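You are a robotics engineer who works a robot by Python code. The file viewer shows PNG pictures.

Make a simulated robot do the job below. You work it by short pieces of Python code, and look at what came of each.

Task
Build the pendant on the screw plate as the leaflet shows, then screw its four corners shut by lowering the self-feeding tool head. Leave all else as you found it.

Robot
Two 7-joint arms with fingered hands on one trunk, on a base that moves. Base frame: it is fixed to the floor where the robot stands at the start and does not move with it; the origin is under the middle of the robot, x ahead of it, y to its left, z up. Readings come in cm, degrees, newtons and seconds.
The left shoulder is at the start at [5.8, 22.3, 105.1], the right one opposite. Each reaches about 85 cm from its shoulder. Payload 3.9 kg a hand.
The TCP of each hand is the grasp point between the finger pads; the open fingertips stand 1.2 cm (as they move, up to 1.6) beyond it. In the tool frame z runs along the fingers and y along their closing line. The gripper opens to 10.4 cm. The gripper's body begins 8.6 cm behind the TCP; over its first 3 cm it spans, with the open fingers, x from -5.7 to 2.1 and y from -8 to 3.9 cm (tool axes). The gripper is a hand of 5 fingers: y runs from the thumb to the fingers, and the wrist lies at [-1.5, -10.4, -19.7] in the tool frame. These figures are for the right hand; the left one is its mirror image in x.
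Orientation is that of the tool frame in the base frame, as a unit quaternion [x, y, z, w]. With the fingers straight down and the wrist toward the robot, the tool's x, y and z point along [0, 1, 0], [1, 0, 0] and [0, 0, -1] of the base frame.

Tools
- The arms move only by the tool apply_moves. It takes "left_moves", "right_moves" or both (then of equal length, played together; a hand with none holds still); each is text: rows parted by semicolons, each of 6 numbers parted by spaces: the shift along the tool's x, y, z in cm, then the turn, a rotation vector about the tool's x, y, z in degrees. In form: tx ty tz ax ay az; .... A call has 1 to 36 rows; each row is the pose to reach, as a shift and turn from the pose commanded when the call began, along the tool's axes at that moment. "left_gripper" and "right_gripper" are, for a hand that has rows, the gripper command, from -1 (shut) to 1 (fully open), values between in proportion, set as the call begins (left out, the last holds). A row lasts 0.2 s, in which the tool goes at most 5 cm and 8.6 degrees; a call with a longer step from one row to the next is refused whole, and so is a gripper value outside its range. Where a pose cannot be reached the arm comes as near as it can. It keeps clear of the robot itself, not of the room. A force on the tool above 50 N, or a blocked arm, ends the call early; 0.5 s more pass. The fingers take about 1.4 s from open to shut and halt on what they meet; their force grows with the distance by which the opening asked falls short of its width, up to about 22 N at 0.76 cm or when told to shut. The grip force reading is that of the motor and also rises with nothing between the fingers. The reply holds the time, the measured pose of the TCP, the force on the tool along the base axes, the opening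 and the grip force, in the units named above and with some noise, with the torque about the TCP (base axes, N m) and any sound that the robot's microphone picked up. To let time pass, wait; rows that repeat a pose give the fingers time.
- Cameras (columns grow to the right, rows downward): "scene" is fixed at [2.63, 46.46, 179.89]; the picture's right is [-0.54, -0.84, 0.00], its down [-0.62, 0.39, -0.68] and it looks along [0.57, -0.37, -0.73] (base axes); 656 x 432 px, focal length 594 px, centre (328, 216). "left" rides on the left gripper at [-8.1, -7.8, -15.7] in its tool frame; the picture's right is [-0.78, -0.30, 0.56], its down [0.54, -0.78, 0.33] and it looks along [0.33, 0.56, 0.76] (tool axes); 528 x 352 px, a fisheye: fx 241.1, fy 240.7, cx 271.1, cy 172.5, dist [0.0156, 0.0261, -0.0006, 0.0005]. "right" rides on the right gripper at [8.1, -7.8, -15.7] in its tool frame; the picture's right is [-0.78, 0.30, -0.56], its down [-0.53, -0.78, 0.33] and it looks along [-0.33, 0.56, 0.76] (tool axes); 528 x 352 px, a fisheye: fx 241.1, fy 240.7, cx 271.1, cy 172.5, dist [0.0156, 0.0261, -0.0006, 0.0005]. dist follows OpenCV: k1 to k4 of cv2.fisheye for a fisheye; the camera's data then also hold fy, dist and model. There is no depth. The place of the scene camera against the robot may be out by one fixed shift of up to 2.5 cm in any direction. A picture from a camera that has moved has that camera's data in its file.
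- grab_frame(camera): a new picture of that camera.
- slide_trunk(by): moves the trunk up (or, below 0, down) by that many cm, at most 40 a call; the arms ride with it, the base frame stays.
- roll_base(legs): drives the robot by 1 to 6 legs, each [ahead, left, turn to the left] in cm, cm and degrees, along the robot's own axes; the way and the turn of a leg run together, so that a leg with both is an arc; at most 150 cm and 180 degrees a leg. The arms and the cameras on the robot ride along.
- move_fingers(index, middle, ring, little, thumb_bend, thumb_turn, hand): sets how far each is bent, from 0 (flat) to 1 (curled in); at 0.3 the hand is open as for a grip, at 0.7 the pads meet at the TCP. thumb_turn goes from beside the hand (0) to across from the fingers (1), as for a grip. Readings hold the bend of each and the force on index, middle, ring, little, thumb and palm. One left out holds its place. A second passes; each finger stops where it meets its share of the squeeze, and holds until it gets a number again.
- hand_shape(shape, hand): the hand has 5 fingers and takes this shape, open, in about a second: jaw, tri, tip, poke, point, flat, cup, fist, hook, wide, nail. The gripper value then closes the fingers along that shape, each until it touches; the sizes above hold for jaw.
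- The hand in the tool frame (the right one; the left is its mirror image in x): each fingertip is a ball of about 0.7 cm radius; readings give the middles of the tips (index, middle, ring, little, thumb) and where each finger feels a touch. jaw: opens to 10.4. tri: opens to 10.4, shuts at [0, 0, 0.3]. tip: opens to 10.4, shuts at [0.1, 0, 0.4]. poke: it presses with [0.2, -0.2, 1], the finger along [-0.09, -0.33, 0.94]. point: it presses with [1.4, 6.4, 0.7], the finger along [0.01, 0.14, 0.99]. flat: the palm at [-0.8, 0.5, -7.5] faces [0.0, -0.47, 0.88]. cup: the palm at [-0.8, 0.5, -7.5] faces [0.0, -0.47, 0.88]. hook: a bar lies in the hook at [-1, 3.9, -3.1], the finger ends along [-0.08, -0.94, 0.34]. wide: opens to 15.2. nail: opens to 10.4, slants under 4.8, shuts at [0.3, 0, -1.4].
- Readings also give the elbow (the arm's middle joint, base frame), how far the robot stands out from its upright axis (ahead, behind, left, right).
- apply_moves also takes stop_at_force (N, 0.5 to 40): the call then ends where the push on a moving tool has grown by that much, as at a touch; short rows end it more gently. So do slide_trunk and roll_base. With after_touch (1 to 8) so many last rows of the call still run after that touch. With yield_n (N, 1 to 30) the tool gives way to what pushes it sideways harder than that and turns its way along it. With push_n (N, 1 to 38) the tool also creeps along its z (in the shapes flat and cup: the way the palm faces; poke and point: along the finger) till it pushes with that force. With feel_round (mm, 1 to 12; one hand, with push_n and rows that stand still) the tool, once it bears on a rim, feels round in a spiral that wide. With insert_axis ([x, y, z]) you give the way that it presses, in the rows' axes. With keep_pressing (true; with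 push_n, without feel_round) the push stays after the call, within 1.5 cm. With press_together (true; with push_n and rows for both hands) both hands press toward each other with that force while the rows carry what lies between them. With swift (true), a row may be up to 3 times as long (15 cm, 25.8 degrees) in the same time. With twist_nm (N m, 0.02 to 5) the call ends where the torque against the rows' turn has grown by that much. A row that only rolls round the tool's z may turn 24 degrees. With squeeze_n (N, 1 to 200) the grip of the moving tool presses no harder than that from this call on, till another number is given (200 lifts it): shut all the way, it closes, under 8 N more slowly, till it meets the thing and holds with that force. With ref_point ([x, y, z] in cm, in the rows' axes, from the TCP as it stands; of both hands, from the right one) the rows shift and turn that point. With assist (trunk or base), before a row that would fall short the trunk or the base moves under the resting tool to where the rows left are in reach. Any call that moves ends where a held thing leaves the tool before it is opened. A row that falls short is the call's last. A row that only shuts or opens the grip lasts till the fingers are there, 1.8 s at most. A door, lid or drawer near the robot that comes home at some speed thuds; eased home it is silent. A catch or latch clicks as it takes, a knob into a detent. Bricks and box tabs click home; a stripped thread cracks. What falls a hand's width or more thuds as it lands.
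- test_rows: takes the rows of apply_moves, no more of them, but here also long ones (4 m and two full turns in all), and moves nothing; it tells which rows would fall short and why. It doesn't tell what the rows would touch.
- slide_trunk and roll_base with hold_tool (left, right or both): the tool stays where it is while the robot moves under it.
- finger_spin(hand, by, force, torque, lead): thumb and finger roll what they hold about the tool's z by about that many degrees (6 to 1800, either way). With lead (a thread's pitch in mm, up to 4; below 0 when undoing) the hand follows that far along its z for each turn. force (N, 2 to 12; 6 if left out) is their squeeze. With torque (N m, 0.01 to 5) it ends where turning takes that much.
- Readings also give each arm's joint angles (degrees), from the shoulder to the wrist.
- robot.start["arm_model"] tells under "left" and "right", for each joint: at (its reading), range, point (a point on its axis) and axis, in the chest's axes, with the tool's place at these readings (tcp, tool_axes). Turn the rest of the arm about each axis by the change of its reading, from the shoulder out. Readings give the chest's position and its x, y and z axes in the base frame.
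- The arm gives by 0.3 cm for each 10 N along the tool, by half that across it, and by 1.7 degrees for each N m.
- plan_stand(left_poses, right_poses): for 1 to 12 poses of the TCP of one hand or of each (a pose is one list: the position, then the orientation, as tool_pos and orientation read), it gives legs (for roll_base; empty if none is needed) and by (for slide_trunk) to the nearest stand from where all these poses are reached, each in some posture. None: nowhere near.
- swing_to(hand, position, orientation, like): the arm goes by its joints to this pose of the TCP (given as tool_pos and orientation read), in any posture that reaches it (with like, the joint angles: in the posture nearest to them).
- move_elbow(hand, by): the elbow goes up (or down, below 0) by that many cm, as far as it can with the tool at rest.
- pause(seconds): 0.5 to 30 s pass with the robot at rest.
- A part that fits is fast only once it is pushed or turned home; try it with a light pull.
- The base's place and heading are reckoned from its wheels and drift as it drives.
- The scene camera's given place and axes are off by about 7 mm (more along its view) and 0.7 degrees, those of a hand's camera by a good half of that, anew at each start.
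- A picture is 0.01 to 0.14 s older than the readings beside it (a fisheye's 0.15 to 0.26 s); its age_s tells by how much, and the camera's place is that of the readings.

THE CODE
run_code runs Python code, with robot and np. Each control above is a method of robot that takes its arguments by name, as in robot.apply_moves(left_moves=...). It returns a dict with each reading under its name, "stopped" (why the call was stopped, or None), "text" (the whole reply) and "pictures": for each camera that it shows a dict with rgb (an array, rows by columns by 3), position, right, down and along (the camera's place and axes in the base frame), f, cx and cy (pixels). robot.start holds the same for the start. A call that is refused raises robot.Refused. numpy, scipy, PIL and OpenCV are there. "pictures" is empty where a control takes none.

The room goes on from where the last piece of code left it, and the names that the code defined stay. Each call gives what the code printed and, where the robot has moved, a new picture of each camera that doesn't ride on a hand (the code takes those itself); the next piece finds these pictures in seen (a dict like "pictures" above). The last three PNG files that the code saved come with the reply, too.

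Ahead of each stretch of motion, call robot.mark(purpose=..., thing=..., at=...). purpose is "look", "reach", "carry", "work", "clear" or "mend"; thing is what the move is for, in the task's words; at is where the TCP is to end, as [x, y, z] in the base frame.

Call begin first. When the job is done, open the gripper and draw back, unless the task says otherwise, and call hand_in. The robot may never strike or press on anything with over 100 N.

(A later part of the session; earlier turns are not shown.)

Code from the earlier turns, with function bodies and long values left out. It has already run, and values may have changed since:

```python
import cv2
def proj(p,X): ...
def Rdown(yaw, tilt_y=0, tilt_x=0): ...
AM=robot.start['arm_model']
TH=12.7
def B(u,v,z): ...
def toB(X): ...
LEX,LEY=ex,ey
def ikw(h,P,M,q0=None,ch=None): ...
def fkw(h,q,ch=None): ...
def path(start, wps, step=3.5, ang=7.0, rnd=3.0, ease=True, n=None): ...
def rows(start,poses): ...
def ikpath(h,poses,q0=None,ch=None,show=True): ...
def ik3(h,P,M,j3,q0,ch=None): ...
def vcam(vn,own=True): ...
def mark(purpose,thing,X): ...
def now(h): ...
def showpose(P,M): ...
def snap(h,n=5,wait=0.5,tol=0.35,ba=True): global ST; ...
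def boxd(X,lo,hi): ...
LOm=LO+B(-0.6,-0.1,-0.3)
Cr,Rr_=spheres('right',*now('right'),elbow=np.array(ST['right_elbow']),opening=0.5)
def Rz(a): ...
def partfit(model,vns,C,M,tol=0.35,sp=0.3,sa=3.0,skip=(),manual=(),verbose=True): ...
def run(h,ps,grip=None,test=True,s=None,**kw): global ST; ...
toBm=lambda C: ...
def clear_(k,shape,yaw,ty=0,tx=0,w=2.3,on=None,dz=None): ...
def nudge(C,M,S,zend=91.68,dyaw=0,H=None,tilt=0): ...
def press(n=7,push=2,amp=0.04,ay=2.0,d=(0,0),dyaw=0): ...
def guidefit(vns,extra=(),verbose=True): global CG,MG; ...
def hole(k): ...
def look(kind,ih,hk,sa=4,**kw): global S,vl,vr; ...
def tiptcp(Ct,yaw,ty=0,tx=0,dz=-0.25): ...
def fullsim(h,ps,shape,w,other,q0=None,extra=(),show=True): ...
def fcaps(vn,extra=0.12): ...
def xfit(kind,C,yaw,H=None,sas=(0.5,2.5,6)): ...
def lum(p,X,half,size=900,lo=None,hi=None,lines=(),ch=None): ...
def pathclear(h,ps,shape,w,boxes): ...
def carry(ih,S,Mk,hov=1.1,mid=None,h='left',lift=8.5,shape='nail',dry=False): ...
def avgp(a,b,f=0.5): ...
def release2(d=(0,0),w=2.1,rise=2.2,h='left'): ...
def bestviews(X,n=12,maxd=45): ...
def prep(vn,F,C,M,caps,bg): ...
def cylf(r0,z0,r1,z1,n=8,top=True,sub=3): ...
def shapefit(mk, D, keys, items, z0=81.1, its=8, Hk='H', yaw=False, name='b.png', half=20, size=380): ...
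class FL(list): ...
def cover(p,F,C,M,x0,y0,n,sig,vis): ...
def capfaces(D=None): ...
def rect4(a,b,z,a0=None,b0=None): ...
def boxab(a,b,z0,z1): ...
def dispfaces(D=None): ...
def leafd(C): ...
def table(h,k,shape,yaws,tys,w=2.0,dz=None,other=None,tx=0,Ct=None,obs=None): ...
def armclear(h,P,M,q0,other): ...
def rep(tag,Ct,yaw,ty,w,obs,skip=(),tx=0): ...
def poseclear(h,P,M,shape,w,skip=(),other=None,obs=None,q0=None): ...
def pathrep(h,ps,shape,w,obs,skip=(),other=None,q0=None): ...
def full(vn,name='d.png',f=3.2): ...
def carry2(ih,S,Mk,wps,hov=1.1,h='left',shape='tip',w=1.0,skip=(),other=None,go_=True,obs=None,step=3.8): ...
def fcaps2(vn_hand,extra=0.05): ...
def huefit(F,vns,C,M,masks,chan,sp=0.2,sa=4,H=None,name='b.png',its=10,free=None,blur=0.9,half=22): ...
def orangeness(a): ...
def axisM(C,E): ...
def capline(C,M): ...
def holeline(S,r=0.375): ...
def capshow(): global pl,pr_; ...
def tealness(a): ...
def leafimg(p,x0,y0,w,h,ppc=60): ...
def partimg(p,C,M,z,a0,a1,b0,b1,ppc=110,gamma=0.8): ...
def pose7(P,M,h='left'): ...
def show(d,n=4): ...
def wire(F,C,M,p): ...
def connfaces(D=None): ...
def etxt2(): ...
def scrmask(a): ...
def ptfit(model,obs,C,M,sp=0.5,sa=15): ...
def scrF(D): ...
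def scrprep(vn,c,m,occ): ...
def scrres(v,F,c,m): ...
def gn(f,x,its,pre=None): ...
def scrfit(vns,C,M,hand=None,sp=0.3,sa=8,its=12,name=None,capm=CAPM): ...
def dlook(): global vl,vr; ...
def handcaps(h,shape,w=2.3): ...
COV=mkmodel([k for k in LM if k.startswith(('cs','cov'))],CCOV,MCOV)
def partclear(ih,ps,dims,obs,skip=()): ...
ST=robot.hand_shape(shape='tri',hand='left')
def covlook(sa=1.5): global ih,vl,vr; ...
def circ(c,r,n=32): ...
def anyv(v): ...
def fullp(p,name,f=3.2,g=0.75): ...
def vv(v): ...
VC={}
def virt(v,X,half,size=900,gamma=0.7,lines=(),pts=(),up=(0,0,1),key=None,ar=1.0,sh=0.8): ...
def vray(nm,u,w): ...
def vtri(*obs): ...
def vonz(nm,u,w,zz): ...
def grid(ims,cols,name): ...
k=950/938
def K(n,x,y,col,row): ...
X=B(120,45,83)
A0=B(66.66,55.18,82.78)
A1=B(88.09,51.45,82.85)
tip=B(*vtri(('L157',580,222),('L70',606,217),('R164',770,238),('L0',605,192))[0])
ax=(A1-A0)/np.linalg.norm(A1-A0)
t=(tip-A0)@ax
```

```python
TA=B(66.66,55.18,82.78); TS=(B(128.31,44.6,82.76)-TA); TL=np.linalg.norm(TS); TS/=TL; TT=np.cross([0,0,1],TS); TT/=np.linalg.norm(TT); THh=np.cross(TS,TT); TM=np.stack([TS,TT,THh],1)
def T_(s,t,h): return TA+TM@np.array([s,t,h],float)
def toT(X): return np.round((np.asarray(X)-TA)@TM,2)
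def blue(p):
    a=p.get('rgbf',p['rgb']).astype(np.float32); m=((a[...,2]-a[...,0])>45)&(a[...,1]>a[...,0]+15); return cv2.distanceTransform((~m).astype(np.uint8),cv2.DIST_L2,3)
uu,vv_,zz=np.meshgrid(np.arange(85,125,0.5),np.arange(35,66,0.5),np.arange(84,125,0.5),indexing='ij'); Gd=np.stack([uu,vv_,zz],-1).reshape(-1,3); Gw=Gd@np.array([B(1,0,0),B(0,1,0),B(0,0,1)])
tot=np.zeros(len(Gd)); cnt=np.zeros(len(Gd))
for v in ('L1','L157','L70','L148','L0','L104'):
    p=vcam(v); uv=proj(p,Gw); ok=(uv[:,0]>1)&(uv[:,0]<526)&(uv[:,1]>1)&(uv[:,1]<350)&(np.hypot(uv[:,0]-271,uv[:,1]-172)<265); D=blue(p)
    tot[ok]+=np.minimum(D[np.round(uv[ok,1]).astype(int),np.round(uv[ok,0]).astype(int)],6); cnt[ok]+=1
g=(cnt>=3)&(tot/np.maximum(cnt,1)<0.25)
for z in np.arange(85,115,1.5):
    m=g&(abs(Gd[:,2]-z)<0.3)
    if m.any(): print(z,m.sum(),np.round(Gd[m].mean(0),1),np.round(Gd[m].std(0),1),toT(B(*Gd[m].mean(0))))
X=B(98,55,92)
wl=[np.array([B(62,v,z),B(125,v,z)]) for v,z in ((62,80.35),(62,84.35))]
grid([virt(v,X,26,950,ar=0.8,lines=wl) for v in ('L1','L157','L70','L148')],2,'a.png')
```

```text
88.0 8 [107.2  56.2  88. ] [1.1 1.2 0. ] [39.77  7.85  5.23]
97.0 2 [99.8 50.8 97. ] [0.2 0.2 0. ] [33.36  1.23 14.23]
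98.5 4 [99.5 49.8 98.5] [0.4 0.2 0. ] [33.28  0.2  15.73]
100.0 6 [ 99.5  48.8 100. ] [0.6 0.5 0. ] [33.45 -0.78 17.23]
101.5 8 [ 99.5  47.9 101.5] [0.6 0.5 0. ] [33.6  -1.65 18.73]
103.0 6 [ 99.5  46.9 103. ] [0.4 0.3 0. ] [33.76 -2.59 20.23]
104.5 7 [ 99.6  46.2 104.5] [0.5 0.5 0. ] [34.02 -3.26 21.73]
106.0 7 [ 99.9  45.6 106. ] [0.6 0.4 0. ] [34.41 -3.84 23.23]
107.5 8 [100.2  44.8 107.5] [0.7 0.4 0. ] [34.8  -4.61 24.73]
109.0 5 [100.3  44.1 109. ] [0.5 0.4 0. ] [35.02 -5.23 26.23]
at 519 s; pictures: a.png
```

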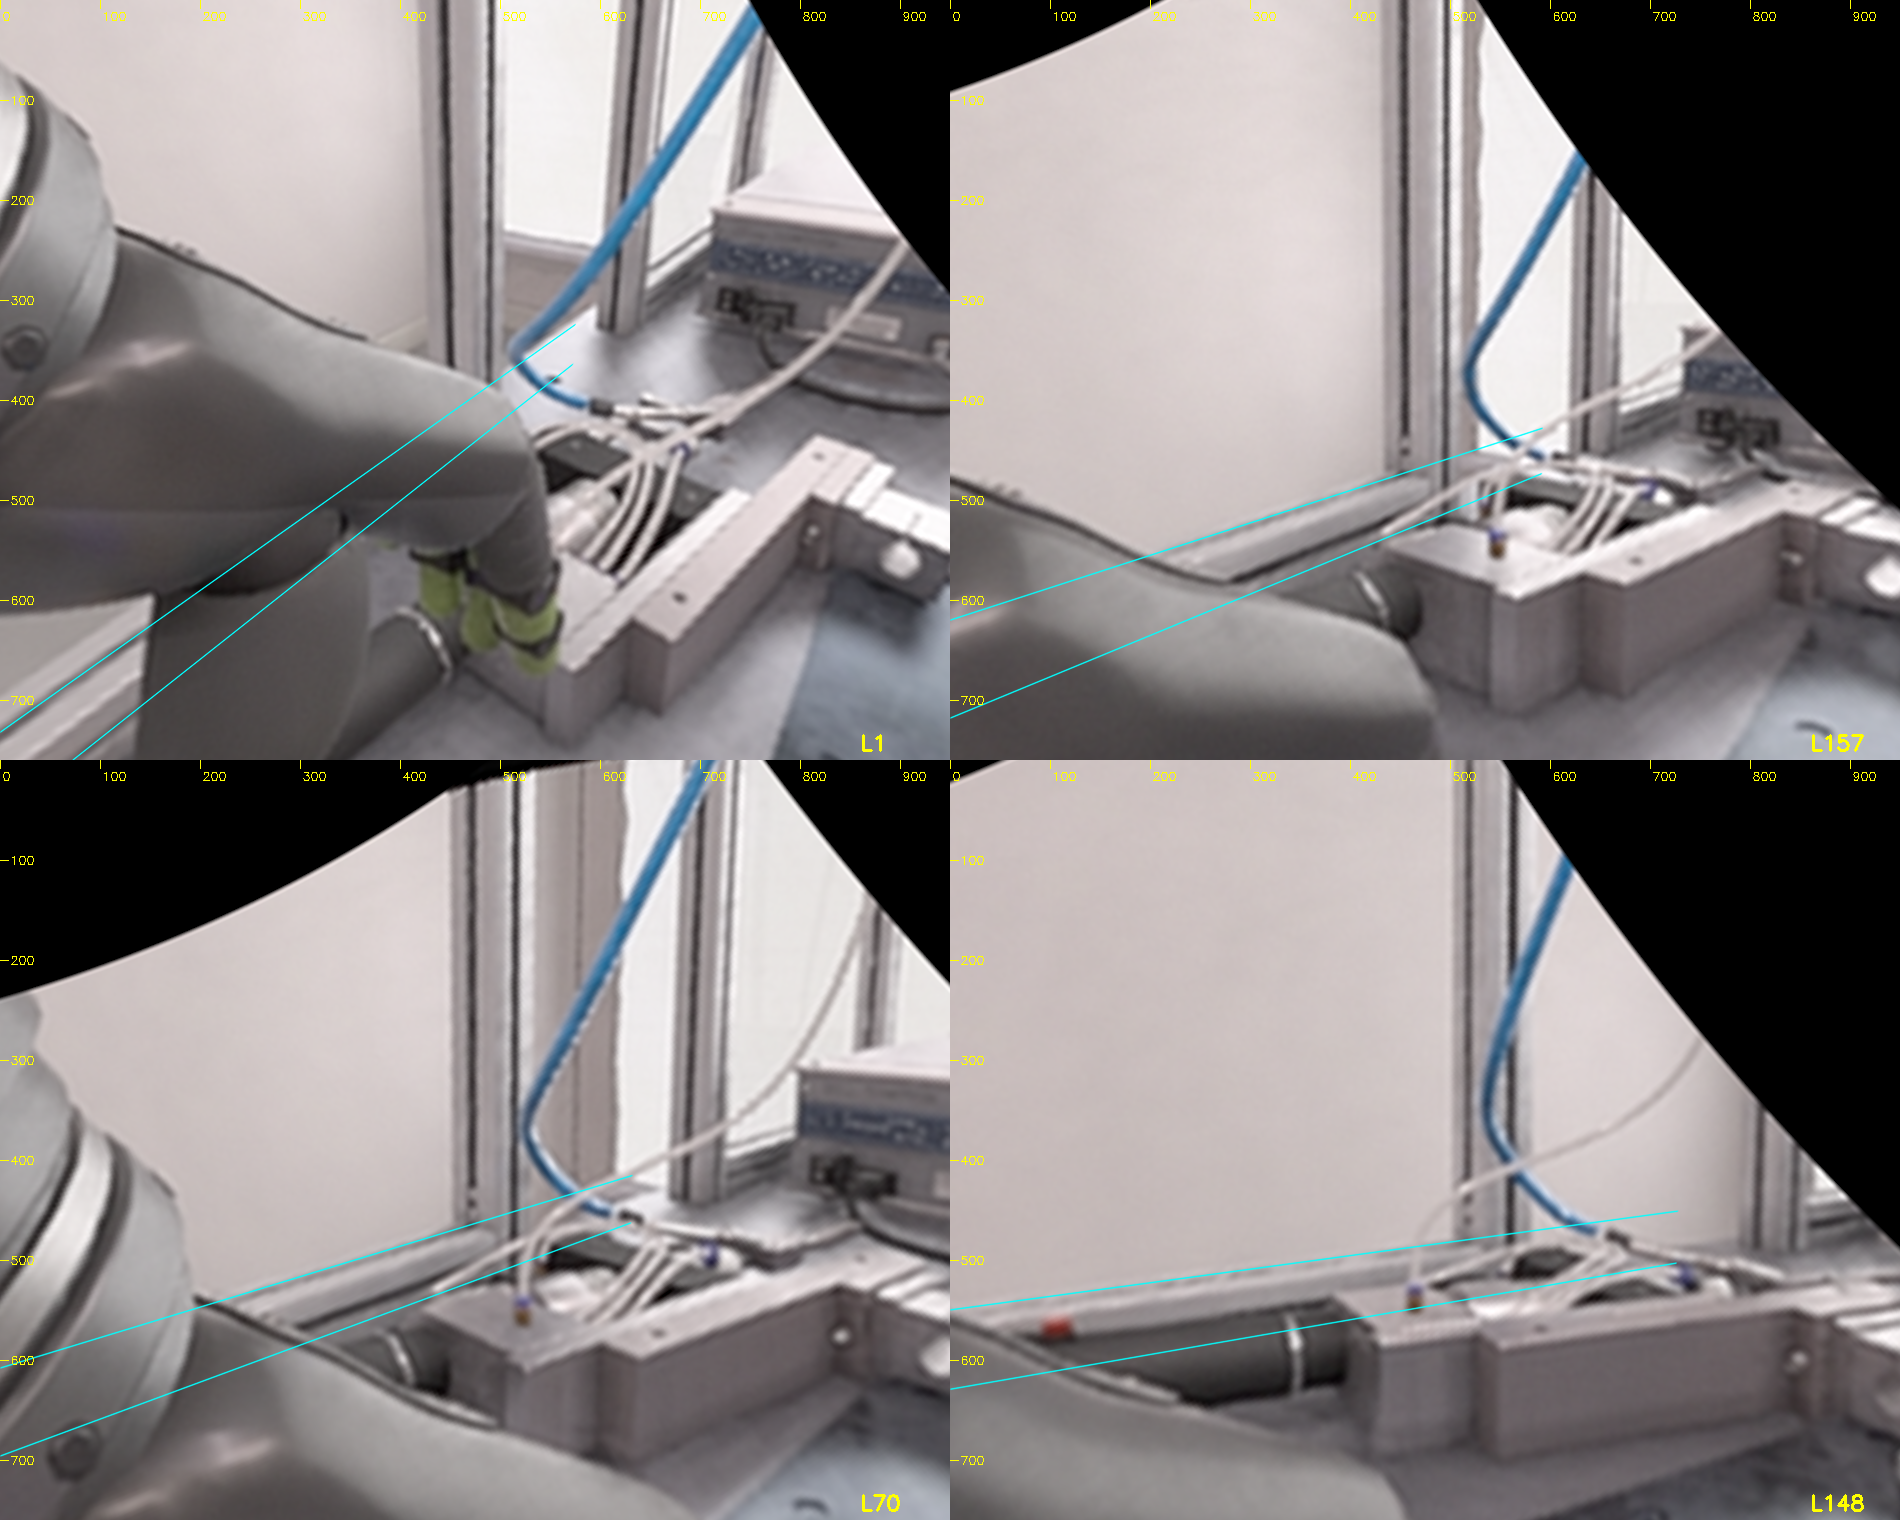

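```python
def handin(tau): 
    c,s_=np.cos(np.radians(tau)),np.sin(np.radians(tau)); return np.array([[-c,0,-s_],[0,1,0],[s_,0,-c]]).T
GT_=np.array([26.6,-2.65,0.5])
def grasp_pose(tau,g=GT_,A=None,Mt=None):
    A=TA if A is None else A; Mt=TM if Mt is None else Mt
    return A+Mt@g, Mt@handin(tau)
def vertM(psi):
    h=B(np.cos(np.radians(psi)),np.sin(np.radians(psi)),0); s_=np.array([0,0,-1.]); return np.stack([s_,np.cross(h,s_),h],1)
def toolat(tip,Mt): return tip-Mt[:,0]*TL
HOLES={'NL':(83.27,10.04),'NR':(83.27,5.45),'FL':(99.27,10.06),'FR':(99.27,5.46)}
def allsol(h,P,M,ch=None,j3s=range(-140,141,20)):
    out=[]
    for j3 in j3s:
        for q0 in ([60,30,j3,70,60,-60,0],[60,30,j3,70,-60,60,0],[60,30,j3,70,120,-60,-90],[60,30,j3,70,-120,60,90],[60,30,j3,70,0,-60,120],[60,30,j3,70,0,60,-120]):
            q,e,m=ik3(h,P,M,j3,q0,ch); q=(q+180)%360-180
            rg=np.array(AM[h]['range']); m=min((q-rg[:,0]).min(),(rg[:,1]-q).min())
            if e<0.1 and m>0 and not any(np.abs(q-o[0]).max()<3 for o in out): out.append((q,m))
    return out
P,M=grasp_pose(32); print(showpose(P,M))
for q,m in allsol('left',P,M): print(np.round(q).astype(int),round(m),np.round(toB(fkw('left',q)[2][3])))
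for psi in (180,210):
  for k in ('NL','FR'):
    Mt=vertM(psi); P,M=grasp_pose(32,A=toolat(B(*HOLES[k],92),Mt),Mt=Mt); print(psi,k,toB(P))
    for q,m in allsol('left',P,M,j3s=range(-120,61,30)): print('   ',np.round(q).astype(int),round(m),np.round(toB(fkw('left',q)[2][3])))
```

```text
[92.43 48.07 83.27] yaw 80.26 zax [0.522, -0.0896]
[ 124   45 -140   89   56  -60  151] 7 [ 55.  52. 114.]
[ 124   45 -140   89 -124   60  -29] 7 [ 55.  52. 114.]
[ 113   52 -120   89   48  -69  144] 27 [ 54.  54. 109.]
[ 113   52 -120   89 -132   69  -36] 27 [ 54.  54. 109.]
[  99   55 -100   89   42  -75  137] 35 [ 53.  55. 105.]
[  99   55 -100   89 -138   75  -43] 26 [ 53.  55. 105.]
[ 86  55 -80  89  35 -81 130] 34 [ 53.  55. 100.]
[  86   55  -80   89 -145   81  -50] 19 [ 53.  55. 100.]
[ 72  52 -60  89  27 -85 122] 30 [53. 54. 96.]
[  72   52  -60   89 -153   85  -58] 11 [53. 54. 96.]
[ 61  45 -40  89  17 -90 112] 25 [52. 52. 91.]
[  61   45  -40   89 -163   89  -68] 1 [52. 52. 91.]
[ 52  34 -20  89   3 -92  98] 23 [53. 47. 86.]
[ 49  17   0  89 -14 -90  80] 25 [54. 39. 82.]
[ 52  -1  20  89 -32 -82  62] 22 [56. 30. 82.]
[  52   -1   20   89  148   82 -118] 16 [56. 30. 82.]
[ 61 -15  40  89 -46 -71  47] 8 [58. 22. 86.]
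[  61  -15   40   89  134   71 -133] 8 [58. 22. 86.]
[124 -15 140  89 -80  -6   1] 7 [ 62.  22. 117.]
180 NL [ 82.77  12.69 127.95]
    [ 164   29 -120   85  134  -39  -60] 6 [ 46.  44. 131.]
    [ 164   29 -120   85  -46   39  120] 6 [ 46.  44. 131.]
    [145  34 -90  86 106 -54 -47] 25 [ 53.  46. 125.]
    [145  34 -90  85 -74  54 133] 25 [ 53.  46. 125.]
    [126  29 -60  85  87 -73 -45] 42 [ 59.  44. 119.]
    [126  29 -60  85 -93  73 135] 37 [ 59.  44. 119.]
    [110  15 -30  85  65 -94 -51] 21 [ 64.  37. 113.]
    [ 110   15  -30   85 -115   94  129] 21 [ 64.  37. 113.]
    [ 104   -9    0   85   32 -114  -69] 1 [ 65.  24. 109.]
    [ 104   -9    0   85 -148  114  111] 1 [ 65.  24. 109.]
180 FR [ 98.77   8.11 127.95]
    [ 142    3 -120   30  152  -51  -88] 12 [ 58.  29. 126.]
    [ 142    3 -120   30  -28   51   92] 26 [ 58.  29. 126.]
    [134   5 -90  30 119 -57 -81] 28 [ 60.  30. 124.]
    [134   5 -90  30 -61  57  99] 28 [ 60.  30. 124.]
    [127   3 -60  30  88 -65 -79] 26 [ 61.  29. 121.]
    [127   3 -60  30 -92  65 101] 26 [ 61.  29. 121.]
    [122  -3 -30  30  59 -73 -81] 20 [ 62.  27. 119.]
    [ 122   -3  -30   30 -121   73   99] 20 [ 62.  27. 119.]
    [120 -10   0  30  31 -78 -87] 13 [ 62.  24. 118.]
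    [ 120  -10    0   30 -149   79   93] 13 [ 62.  24. 118.]
    [122 -17  30  30   3 -81 -95] 6 [ 61.  20. 118.]
    [ 127  -22   60   30  -24  -79 -103] 1 [ 60.  18. 120.]
    [127 -22  60  30 156  79  77] 1 [ 60.  18. 120.]
210 NL [ 81.51  12.08 127.95]
    [ 169   17 -120   87  102  -53  -10] 1 [ 45.  37. 135.]
    [ 169   17 -120   87  -78   53  170] 1 [ 45.  37. 135.]
    [149  22 -90  87  80 -74  -9] 21 [ 53.  40. 129.]
    [ 149   22  -90   87 -100   74  171] 1 [ 53.  40. 129.]
    [128  17 -60  87  59 -95 -17] 20 [ 60.  37. 121.]
    [ 128   17  -60   87 -121   95  163] 9 [ 60.  37. 121.]
    [ 111    0  -30   87   29 -113  -35] 2 [ 64.  28. 113.]
    [ 111    0  -30   87 -151  113  145] 2 [ 64.  28. 113.]
210 FR [ 97.51   7.5  127.95]
    [ 146   -5 -120   37  112  -52  -37] 18 [ 56.  25. 128.]
    [ 146   -5 -120   37  -68   52  143] 18 [ 56.  25. 128.]
    [137  -2 -90  37  81 -62 -36] 21 [ 59.  26. 125.]
    [ 137   -2  -90   37 -100   62  144] 21 [ 59.  26. 125.]
    [128  -5 -60  37  52 -72 -40] 18 [ 61.  25. 121.]
    [ 128   -5  -60   37 -128   72  140] 18 [ 61.  25. 121.]
    [121 -11 -30  37  24 -78 -49] 12 [ 62.  22. 118.]
    [ 121  -11  -30   37 -156   78  131] 8 [ 62.  22. 118.]
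    [118 -21   0  37  -5 -80 -59] 2 [ 61.  18. 117.]
at 519 s; pictures: none, as the robot has not moved
```

```python
def dense(pl,n=40):
    pl=np.array(pl,float); return np.vstack([np.linspace(a,b,n) for a,b in zip(pl[:-1],pl[1:])])
def trace(ref,pts,others,dr=(15,70)):
    out=[]
    for u,w in pts:
        O,d=vray(ref,u,w); Xs=O+np.arange(dr[0],dr[1],0.1)[:,None]*d; c=np.zeros(len(Xs))
        for nm,pl in others.items():
            O2,x,y,z,f,size,H=VC[nm]; Q=Xs-O2; uv=np.stack([Q@x/(Q@z)*f+size/2,Q@y/(Q@z)*f+H/2],1)
            c+=np.minimum(np.linalg.norm(uv[:,None]-dense(pl)[None],axis=2).min(1),40)
        i=c.argmin(); out.append(Xs[i]); print(toB(Xs[i]),toT(Xs[i]),round(c[i],1))
    return np.array(out)
WH=trace('L148',[(463,535),(475,475),(520,425),(620,390),(700,345),(750,280)],{'L1':[(560,540),(590,505),(680,445),(760,400),(830,330),(905,240),(960,150)],'L70':[(522,545),(530,495),(575,455),(650,410),(750,350),(810,250),(865,150)]})
X=B(74,52,84)
for v in ('L55','L60','L1','L79'): virt(v,X,19,950,ar=0.7)
f_=lambda L,c,r:[(x*k-950*c,y*k-665*r) for x,y in L]
k=950/938
CORD=trace('L79',f_([(300,1633),(230,1615),(160,1580),(100,1500),(65,1410),(50,1320)],0,2),{'L55':f_([(335,275),(270,250),(200,185),(140,100),(100,10),(80,-60)],0,0),'L60':f_([(1270,297),(1220,275),(1170,220),(1145,130),(1130,10),(1128,-60)],1,0)})
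```

```text
[92.27 47.   85.96] [26.63 -3.73  3.19] 42.8
[92.55 46.42 88.82] [27.   -4.26  6.05] 1.4
[93.84 44.74 91.22] [28.55 -5.69  8.45] 10.2
[97.75 42.62 92.74] [32.77 -7.12  9.97] 3.1
[100.19  40.23  94.8 ] [35.57 -9.06 12.03] 2.7
[101.38  38.59  97.62] [ 37.03 -10.48  14.85] 11.7
[66.03 55.14 82.92] [-0.62 -0.15  0.14] 1.2
[62.87 55.11 83.63] [-3.72 -0.71  0.85] 9.1
[59.03 56.81 84.6 ] [-7.8   0.32  1.81] 19.7
[51.67 66.82 85.93] [-16.74   8.93   3.15] 40.1
[55.56 56.49 92.31] [-11.17  -0.59   9.53] 40.8
[55.37 56.47 96.11] [-11.35  -0.64  13.32] 40.6
at 519 s; pictures: none, as the robot has not moved
```

```python
CORD=np.array([B(66,55.2,82.9),B(62.9,55.4,83.5),B(59,55.8,85.3),B(56.5,56.2,88.5),B(55.5,56.5,92.3),B(55.4,56.5,96),B(55.5,56.5,105),B(56,56,120)])
BH=np.array([B(108.9,53,86),B(105,54.5,88),B(101.5,54,92),B(99.8,50.8,97),B(99.5,47.9,101.5),B(99.6,46.2,104.5),B(100.3,44.1,109),B(102,40,118)])
def dens3(pl,n=8): return np.vstack([np.linspace(a,b,n) for a,b in zip(pl[:-1],pl[1:])])
def armsph(h,q,ch=None):
    P,M,pts=fkw(h,q,ch); sh,el=pts[1],pts[3]; wr=P+M@np.array([1.5 if h=='left' else -1.5,-10.4,-19.7])
    C=[wr+(el-wr)*f for f in (0,.2,.4,.6,.8,1)]+[el+(sh-el)*f for f in (.25,.5,.75)]+[P+M@np.array([-8.1 if h=='left' else 8.1,-7.8,-15.7]),P+M@np.array([1.5 if h=='left' else -1.5,-6,-14.5])]
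    return np.array(C),np.array([4.8,4.7,5,5.3,5.5,6,6,6,6,3,4.5])
ENV={'bench':((59.5,-60,0),(160,66,80.4)),'tray':((63.3,-13.5,0),(78,37.5,81.1)),'wallL':((60,61.5,0),(110,66,200)),'postL':((78.6,16.2,0),(82,19.8,89)),'postR':((78.6,-12.1,0),(81.6,-8.8,89)),'postFL':((107,16,0),(111,20,89)),'fixt':((80.5,-6.4,0),(101.5,13,89.3)),'pend':((82.5,4.7,0),(100.1,10.8,92.8)),'cup':((91.5,17.2,0),(98.5,24.2,86.3))}
TBOX={'motor':((0,-2,-2),(24.2,2,2)),'switch':((10.6,-.5,1.8),(12.2,.5,2.8)),'block':((23.9,-7.2,-2.3),(41,1.95,2.3)),'bar':((28.15,-9.55,-2.4),(48.8,-7.2,2.4)),'cam':((44.5,-17.5,-2.2),(49,-9.5,2.4)),'nose':((41,-.8,-.8),(62.6,.8,.8))}
def clear_q(h,q,shape,w,other=None,tool=True,ch=None):
    P,M,_=fkw(h,q,ch); Ch_,Rh,gp=handcaps(h,shape,w); Ca,Ra=armsph(h,q,ch); C=np.vstack([P+Ch_@M.T,Ca]); Rr=np.r_[Rh,Ra]; Cb=toBm(C); d={}
    for k,b in ENV.items(): d[k]=(boxd(Cb,*b)-Rr).min()
    if tool:
        Ct=(C-TA)@TM
        for k,b in TBOX.items(): d[k]=(boxd(Ct,*b)-Rr).min()
        for k,L in (('cord',CORD),('blue',BH),('white',WH)): d[k]=(np.linalg.norm(C[:,None]-dens3(L)[None],axis=2)-Rr[:,None]).min()
    d['leaf']=(leafd(C)-Rr).min()
    if other is not None: d['other']=(np.linalg.norm(C[:,None]-other[0][None],axis=2)-Rr[:,None]-other[1][None]).min()
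    return d
Pc,Mc=now('left'); qa,e=ikw('left',Pc+[0,0,6],Mc); print(np.round(qa))
PH,MH_=grasp_pose(32,GT_+[-3.5,0,11.5])
for j3 in (-15,-25,-35):
    qb,e,m=ik3('left',PH,MH_,j3,[60,35,j3,89,3,-92,98]); print(j3,np.round(qb),e,m,toB(fkw('left',qb)[2][3]))
    qg,e=ikw('left',*grasp_pose(32),qb); print('   grasp',np.round(qg),toB(fkw('left',qg)[2][3]),show(clear_q('left',qg,'jaw',10.4),8))
qb,e,m=ik3('left',PH,MH_,-25,[60,35,-25,89,3,-92,98])
for f in np.linspace(0,1,11):
    q=qa*(1-f)+qb*f; P,M,_=fkw('left',q); print(round(f,1),toB(P),toB(M[:,2]),{k:round(float(v),1) for k,v in show(clear_q('left',q,'tri',8,(Cr,Rr_)),4).items()})
```

```text
[111.   4. -87.  28. 125. -84. -62.]
-15 [  61.   35.  -15.   97.    6. -108.   89.] 0.0122110583872027 7.00615102939021 [55.07 47.95 89.8 ]
   grasp [ 51.  32. -18.  89.   1. -92.  96.] [52.91 46.2  85.4 ] {'motor': np.float64(-0.57), 'bench': np.float64(-0.46), 'block': np.float64(-0.08), 'bar': np.float64(0.52), 'white': np.float64(2.31), 'cord': np.float64(5.0), 'switch': np.float64(5.27), 'wallL': np.float64(5.6)}
-25 [  65.   43.  -25.   97.   16. -106.   98.] 0.016591603405030242 8.675546011893957 [53.91 51.11 92.54]
   grasp [ 55.  39. -28.  89.  10. -91. 104.] [52.56 49.36 88.18] {'motor': np.float64(-0.57), 'bench': np.float64(-0.46), 'block': np.float64(-0.08), 'bar': np.float64(0.52), 'cord': np.float64(1.9), 'white': np.float64(2.31), 'switch': np.float64(5.27), 'wallL': np.float64(5.6)}
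-35 [  70.   49.  -35.   97.   24. -104.  105.] 0.002004673392673109 11.166732775170487 [53.01 53.29 95.29]
   grasp [ 60.  45. -39.  89.  17. -90. 111.] [52.43 51.54 90.96] {'motor': np.float64(-0.57), 'bench': np.float64(-0.46), 'block': np.float64(-0.08), 'cord': np.float64(-0.08), 'bar': np.float64(0.52), 'white': np.float64(2.31), 'switch': np.float64(5.27), 'wallL': np.float64(5.6)}
0.0 [91.09  7.78 97.93] [ 0.01 -0.   -1.  ] {'pend': 4.2, 'other': 6.3, 'fixt': 7.5, 'cup': 11.4}
0.1 [89.54 10.24 94.52] [-0.16  0.07 -0.98] {'pend': -0.0, 'fixt': 3.5, 'postL': 8.0, 'cup': 8.3}
0.2 [88.44 12.8  91.91] [-0.29  0.11 -0.95] {'pend': -2.9, 'fixt': 0.3, 'postL': 5.0, 'cup': 7.1}
0.3 [87.88 15.51 89.93] [-0.39  0.11 -0.92] {'fixt': -1.8, 'pend': -1.2, 'postL': 3.0, 'cup': 4.3}
0.4 [87.84 18.48 88.47] [-0.44  0.06 -0.9 ] {'cup': -0.1, 'fixt': 0.7, 'postL': 2.1, 'pend': 2.8}
0.5 [88.27 21.86 87.52] [-0.43 -0.02 -0.9 ] {'cup': -1.7, 'postL': 3.3, 'bench': 4.0, 'fixt': 5.5}
0.6 [89.03 25.81 87.16] [-0.37 -0.12 -0.92] {'cup': -0.0, 'bench': 3.9, 'postL': 5.7, 'cord': 8.9}
0.7 [89.88 30.48 87.52] [-0.23 -0.2  -0.95] {'bench': 4.6, 'cup': 6.2, 'cord': 6.3, 'white': 6.5}
0.8 [90.47 35.96 88.8 ] [-0.01 -0.25 -0.97] {'bar': 2.0, 'white': 2.6, 'cord': 3.7, 'block': 3.7}
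0.9 [90.33 42.13 91.18] [ 0.25 -0.22 -0.94] {'white': -0.2, 'cord': 1.3, 'block': 4.4, 'bar': 5.3}
1.0 [88.97 48.66 94.78] [ 0.52 -0.09 -0.85] {'cord': -0.4, 'white': 5.6, 'wallL': 6.0, 'bench': 7.4}
at 519 s; pictures: none, as the robot has not moved
```

```python
def simpath(h,ps,q0,shape,w,other=None,tool=True,every=3,ch=None):
    o=ikpath(h,ps,q0,ch=ch,show=False)
    for i,((P,M),(q,e)) in enumerate(zip(ps,o)):
        if i%every==0 or i==len(ps)-1: print(i,np.round(toB(P),1),np.round(q).astype(int),round(e,2),np.round(toB(fkw(h,q,ch)[2][3])),{k:round(float(v),1) for k,v in show(clear_q(h,q,shape,w,other,tool,ch),3).items()})
    return o
Pc,Mc=now('left')
def ydir(M): y=toB(M[:,1]); return np.degrees(np.arctan2(y[1],y[0]))
Mmid=Rdown(TH-5)
wps=[(Pc+[0,0,5],Mc),(B(87,24,99),Rz(TH)@Rdown(-10)),(PH+B(-2,-6,2),Rz(-22)@MH_),(PH,MH_)]
ps=path((Pc,Mc),wps,step=3.5,ang=7.5,rnd=3); print(len(ps))
o=simpath('left',ps,ST['left_joint angles'],'tri',8,(Cr,Rr_))
print(robot.test_rows(left_moves=rows((Pc,Mc),ps))['text'])
```

```text
27
0 [91.1  7.8 93.5] [107   7 -88  35 124 -79 -62] 0.01 [ 65.  31. 109.] {'pend': 0.8, 'fixt': 3.0, 'other': 6.1}
3 [90.4 10.7 97.3] [112  17 -91  53 121 -70 -41] 0.01 [ 64.  37. 112.] {'pend': 3.4, 'fixt': 6.9, 'other': 8.7}
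6 [89.2 15.2 97.9] [118  29 -98  73 112 -59 -12] 0.01 [ 61.  44. 114.] {'pend': 4.0, 'fixt': 7.5, 'cord': 7.6}
9 [88.1 19.7 98.4] [ 126   36 -107   85  100  -55   19] 0.0 [ 58.  47. 117.] {'cord': 3.3, 'pend': 7.1, 'wallL': 8.7}
12 [87.1 24.3 98.9] [ 133   40 -114   93   90  -59   46] 0.0 [ 55.  49. 119.] {'cord': 1.2, 'wallL': 7.5, 'postL': 10.0}
15 [87.  29.7 98.3] [ 136   48 -118  100   79  -58   70] 0.0 [ 52.  53. 118.] {'cord': -0.8, 'wallL': 6.0, 'white': 11.2}
18 [87.  35.2 97.7] [ 137   55 -121  105   69  -61   93] 0.0 [ 49.  55. 116.] {'cord': -0.5, 'wallL': 6.2, 'white': 8.5}
21 [87.  40.7 97. ] [ 136   61 -122  107   62  -66  113] 0.0 [ 47.  57. 115.] {'cord': -1.0, 'wallL': 5.6, 'white': 6.0}
24 [88.3 46.6 95.5] [ 133   59 -123  101   58  -74  130] 0.0 [ 49.  57. 114.] {'cord': -1.9, 'wallL': 4.8, 'white': 7.3}
26 [89.  48.7 94.8] [ 132   57 -124   97   58  -77  135] 0.02 [ 50.  56. 114.] {'cord': -1.9, 'wallL': 4.6, 'white': 5.6}
every row is in reach
left fingertips at the last pose, as now bent (base frame): [[77.1, 70.4, 94.7], [75.6, 70.4, 93.8], [70.6, 66.4, 98.8], [69.5, 66.2, 98.7], [76.6, 63.7, 94.3]]
at 519 s; pictures: scene
```

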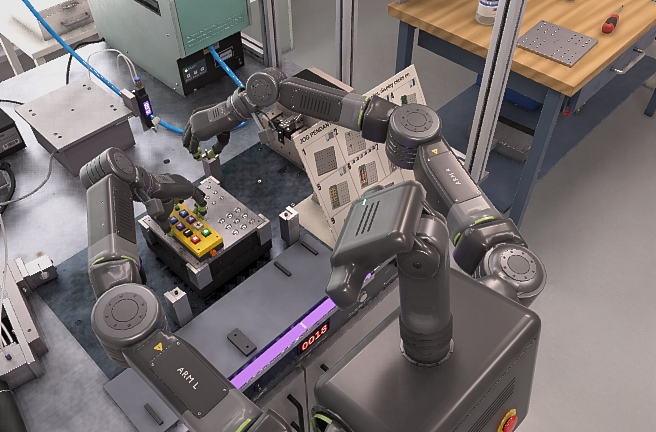

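```python
Pc,Mc=now('left')
P_mid=B(88.5,23,99.5); M_mid=Rz(TH)@Rdown(-8)
ps=[(Pc+[0,0,0.05],Mc),(Pc+[0,0,0.1],Mc),(Pc+[0,0,0.6],Mc)]+path((Pc+[0,0,0.6],Mc),[(Pc+[0,0,5.5],Mc),(P_mid,M_mid)],step=3.0,ang=7.5,rnd=2.5)
o=simpath('left',ps,ST['left_joint angles'],'tri',10.4,(Cr,Rr_))
mark('clear','yellow cover',P_mid)
run('left',ps,grip=1,s=(Pc,Mc),squeeze_n=200)
print(etxt2())
vl=snap('left',n=6); vr=snap('right',n=6,wait=0)
full(vl,'a.png'); full(vr,'b.png')
```

```text
0 [91.1  7.8 92. ] [106   7 -88  36 124 -77 -62] 0.0 [ 65.  31. 108.] {'fixt': 1.6, 'pend': 1.9, 'cup': 5.6}
3 [91.1  7.8 93.8] [107   6 -88  35 124 -79 -62] 0.01 [ 65.  31. 109.] {'pend': 2.0, 'fixt': 3.3, 'other': 6.1}
6 [90.7  9.9 97.7] [112  14 -90  48 122 -73 -45] 0.01 [ 64.  36. 112.] {'pend': 3.8, 'other': 7.1, 'fixt': 7.3}
9 [90.1 13.8 98.3] [117  26 -97  67 114 -61 -18] 0.01 [ 62.  42. 114.] {'pend': 4.3, 'fixt': 7.8, 'postL': 9.3}
12 [89.4 17.7 98.8] [ 124   32 -105   79  104  -56   11] 0.0 [ 59.  45. 117.] {'cord': 5.5, 'pend': 5.5, 'fixt': 8.4}
15 [88.7 21.6 99.3] [ 131   35 -113   87   94  -57   38] 0.0 [ 57.  47. 119.] {'cord': 3.5, 'wallL': 9.2, 'pend': 9.7}
17 [88.5 23.  99.5] [ 133   35 -115   88   91  -59   47] 0.02 [ 56.  47. 120.] {'cord': 3.2, 'wallL': 9.2, 'postL': 10.1}
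left t 524.3 B [88.67 23.02 99.31] yaw -8.1 zax [-0.  0. -1.] F [-0.7  -0.36  0.3 ] T [-0.04 -0.01 -0.03] w 9.85 gf 0.0 ff [0.0, 0.0, 0.1, 0.0, 0.1, 0.0]
   q [133.0, 35.3, -114.2, 88.5, 90.8, -60.1, 46.6] elbow [ 56.51  46.79 119.64] tips [-0.82, 5.84, 0.29] [-0.02, -6.02, 0.16] stopped: None
[]
None
L221 landmarks 6 TCP [88.53 22.95 99.33] yaw -8.15 zax [-0.0047, 0.0022] VD [ 0.07  0.01  0.01 -0.01 -0.03 -0.02] F [0.62 0.48 0.  ] w 9.85
R222 landmarks 2 TCP [100.68  -5.55  96.23] yaw 63.41 zax [0.3394, 0.0602] VD [-0.01  0.01  0.02  0.02 -0.01  0.01] F [-0.12  0.85  0.  ] w 1.15
at 525 s; pictures: scene, a.png, b.png
```

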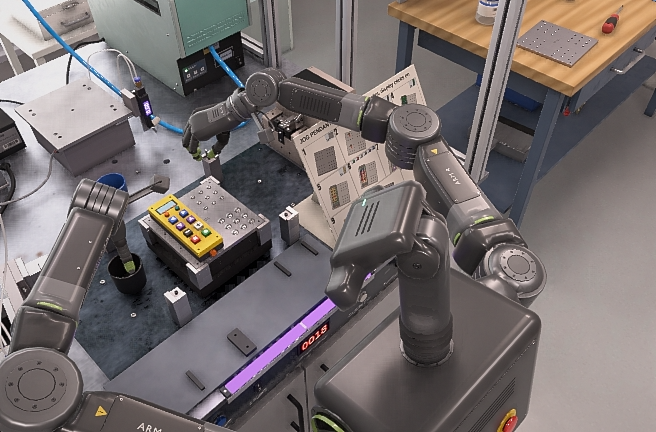

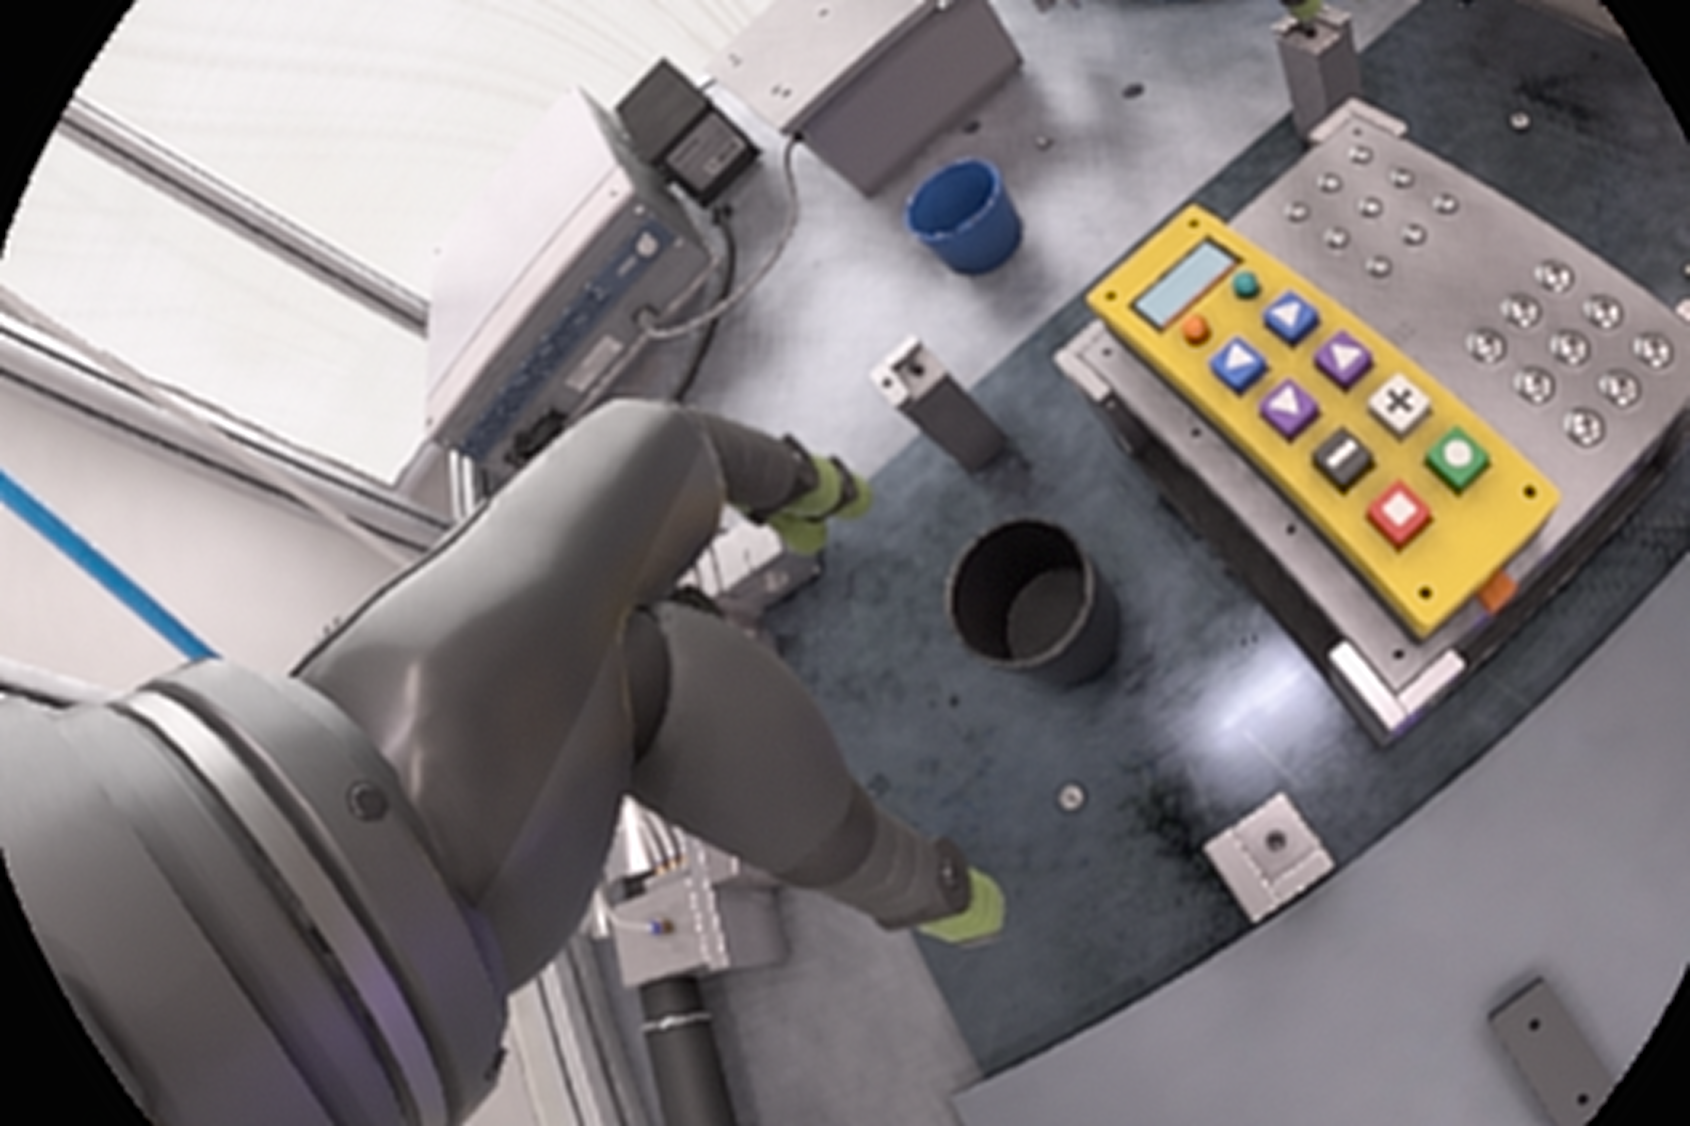

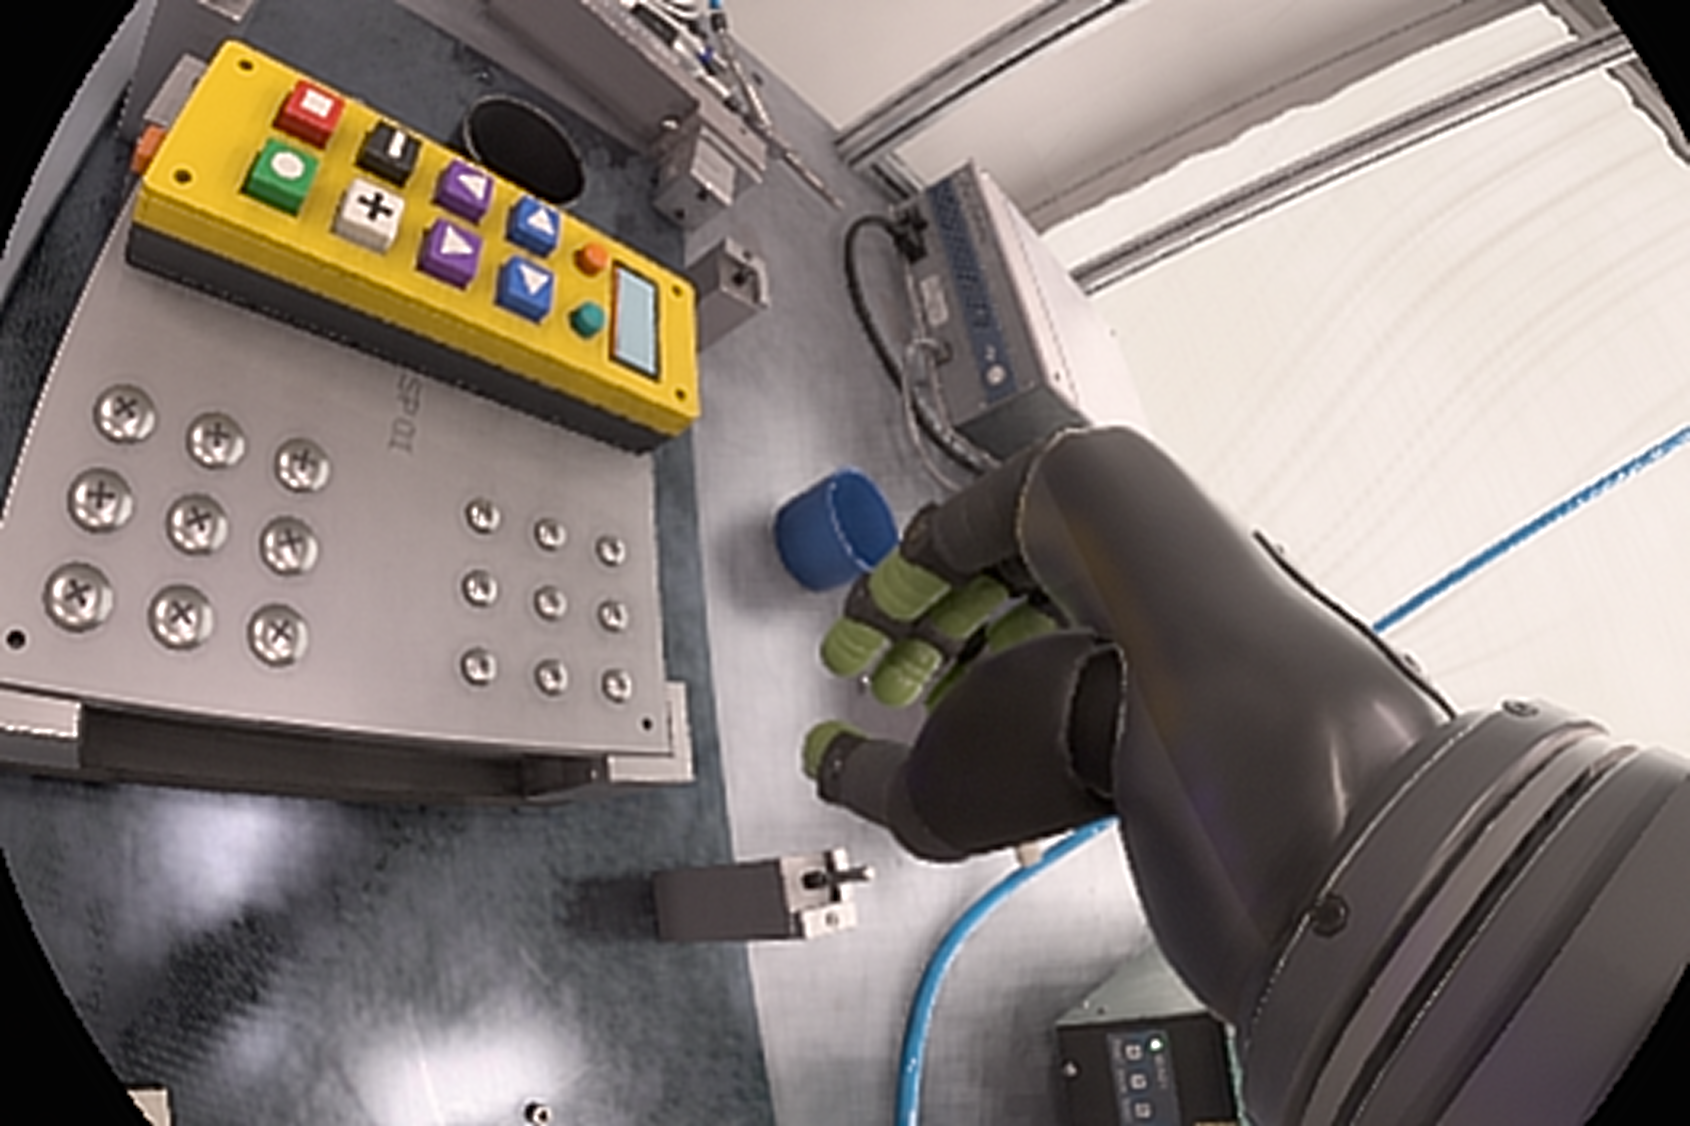

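```python
print(ST['time'], vl, vr)
CC,MC_=partfit(COV,[vl,vr],B(91.26,7.77,91.97),Rz(TH),sa=1.5,skip=[k for k in COV if k.startswith(('cs','covR'))])
HO={n:CC+MC_@COV[k]['x'] for n,k in (('NL','covA'),('NR','covB'),('FL','covC'),('FR','covD'))}
for n in HO: print(n,toB(HO[n]))
ims=[virt(vl,T_(27,-2,2),9,950,ar=0.8),virt(vr,T_(52,0,0),14,950,ar=0.8),virt(vl,CC,11,950,ar=0.8),virt('L190',LOm+LEX*14+LEY*22,7,950,ar=0.8)]
grid(ims,2,'a.png')
```

```text
524.9 L221 R222
[('L221', 'covA', 0.4), ('L221', 'covB', 0.3), ('L221', 'covC', 0.1), ('L221', 'covD', 0.0), ('R222', 'covA', 0.4), ('R222', 'covB', 0.3), ('R222', 'covC', 0.1), ('R222', 'covD', 0.1)]
part [91.29  7.76 91.95] yaw 0.28, slope along a -0.01, along b -0.20 sd [0.02 0.02 0.02 0.45 0.19 0.12]
NL [83.28 10.02 91.94]
NR [83.29  5.41 91.95]
FL [99.28 10.1  91.96]
FR [99.3   5.49 91.97]
at 525 s; pictures: a.png
```

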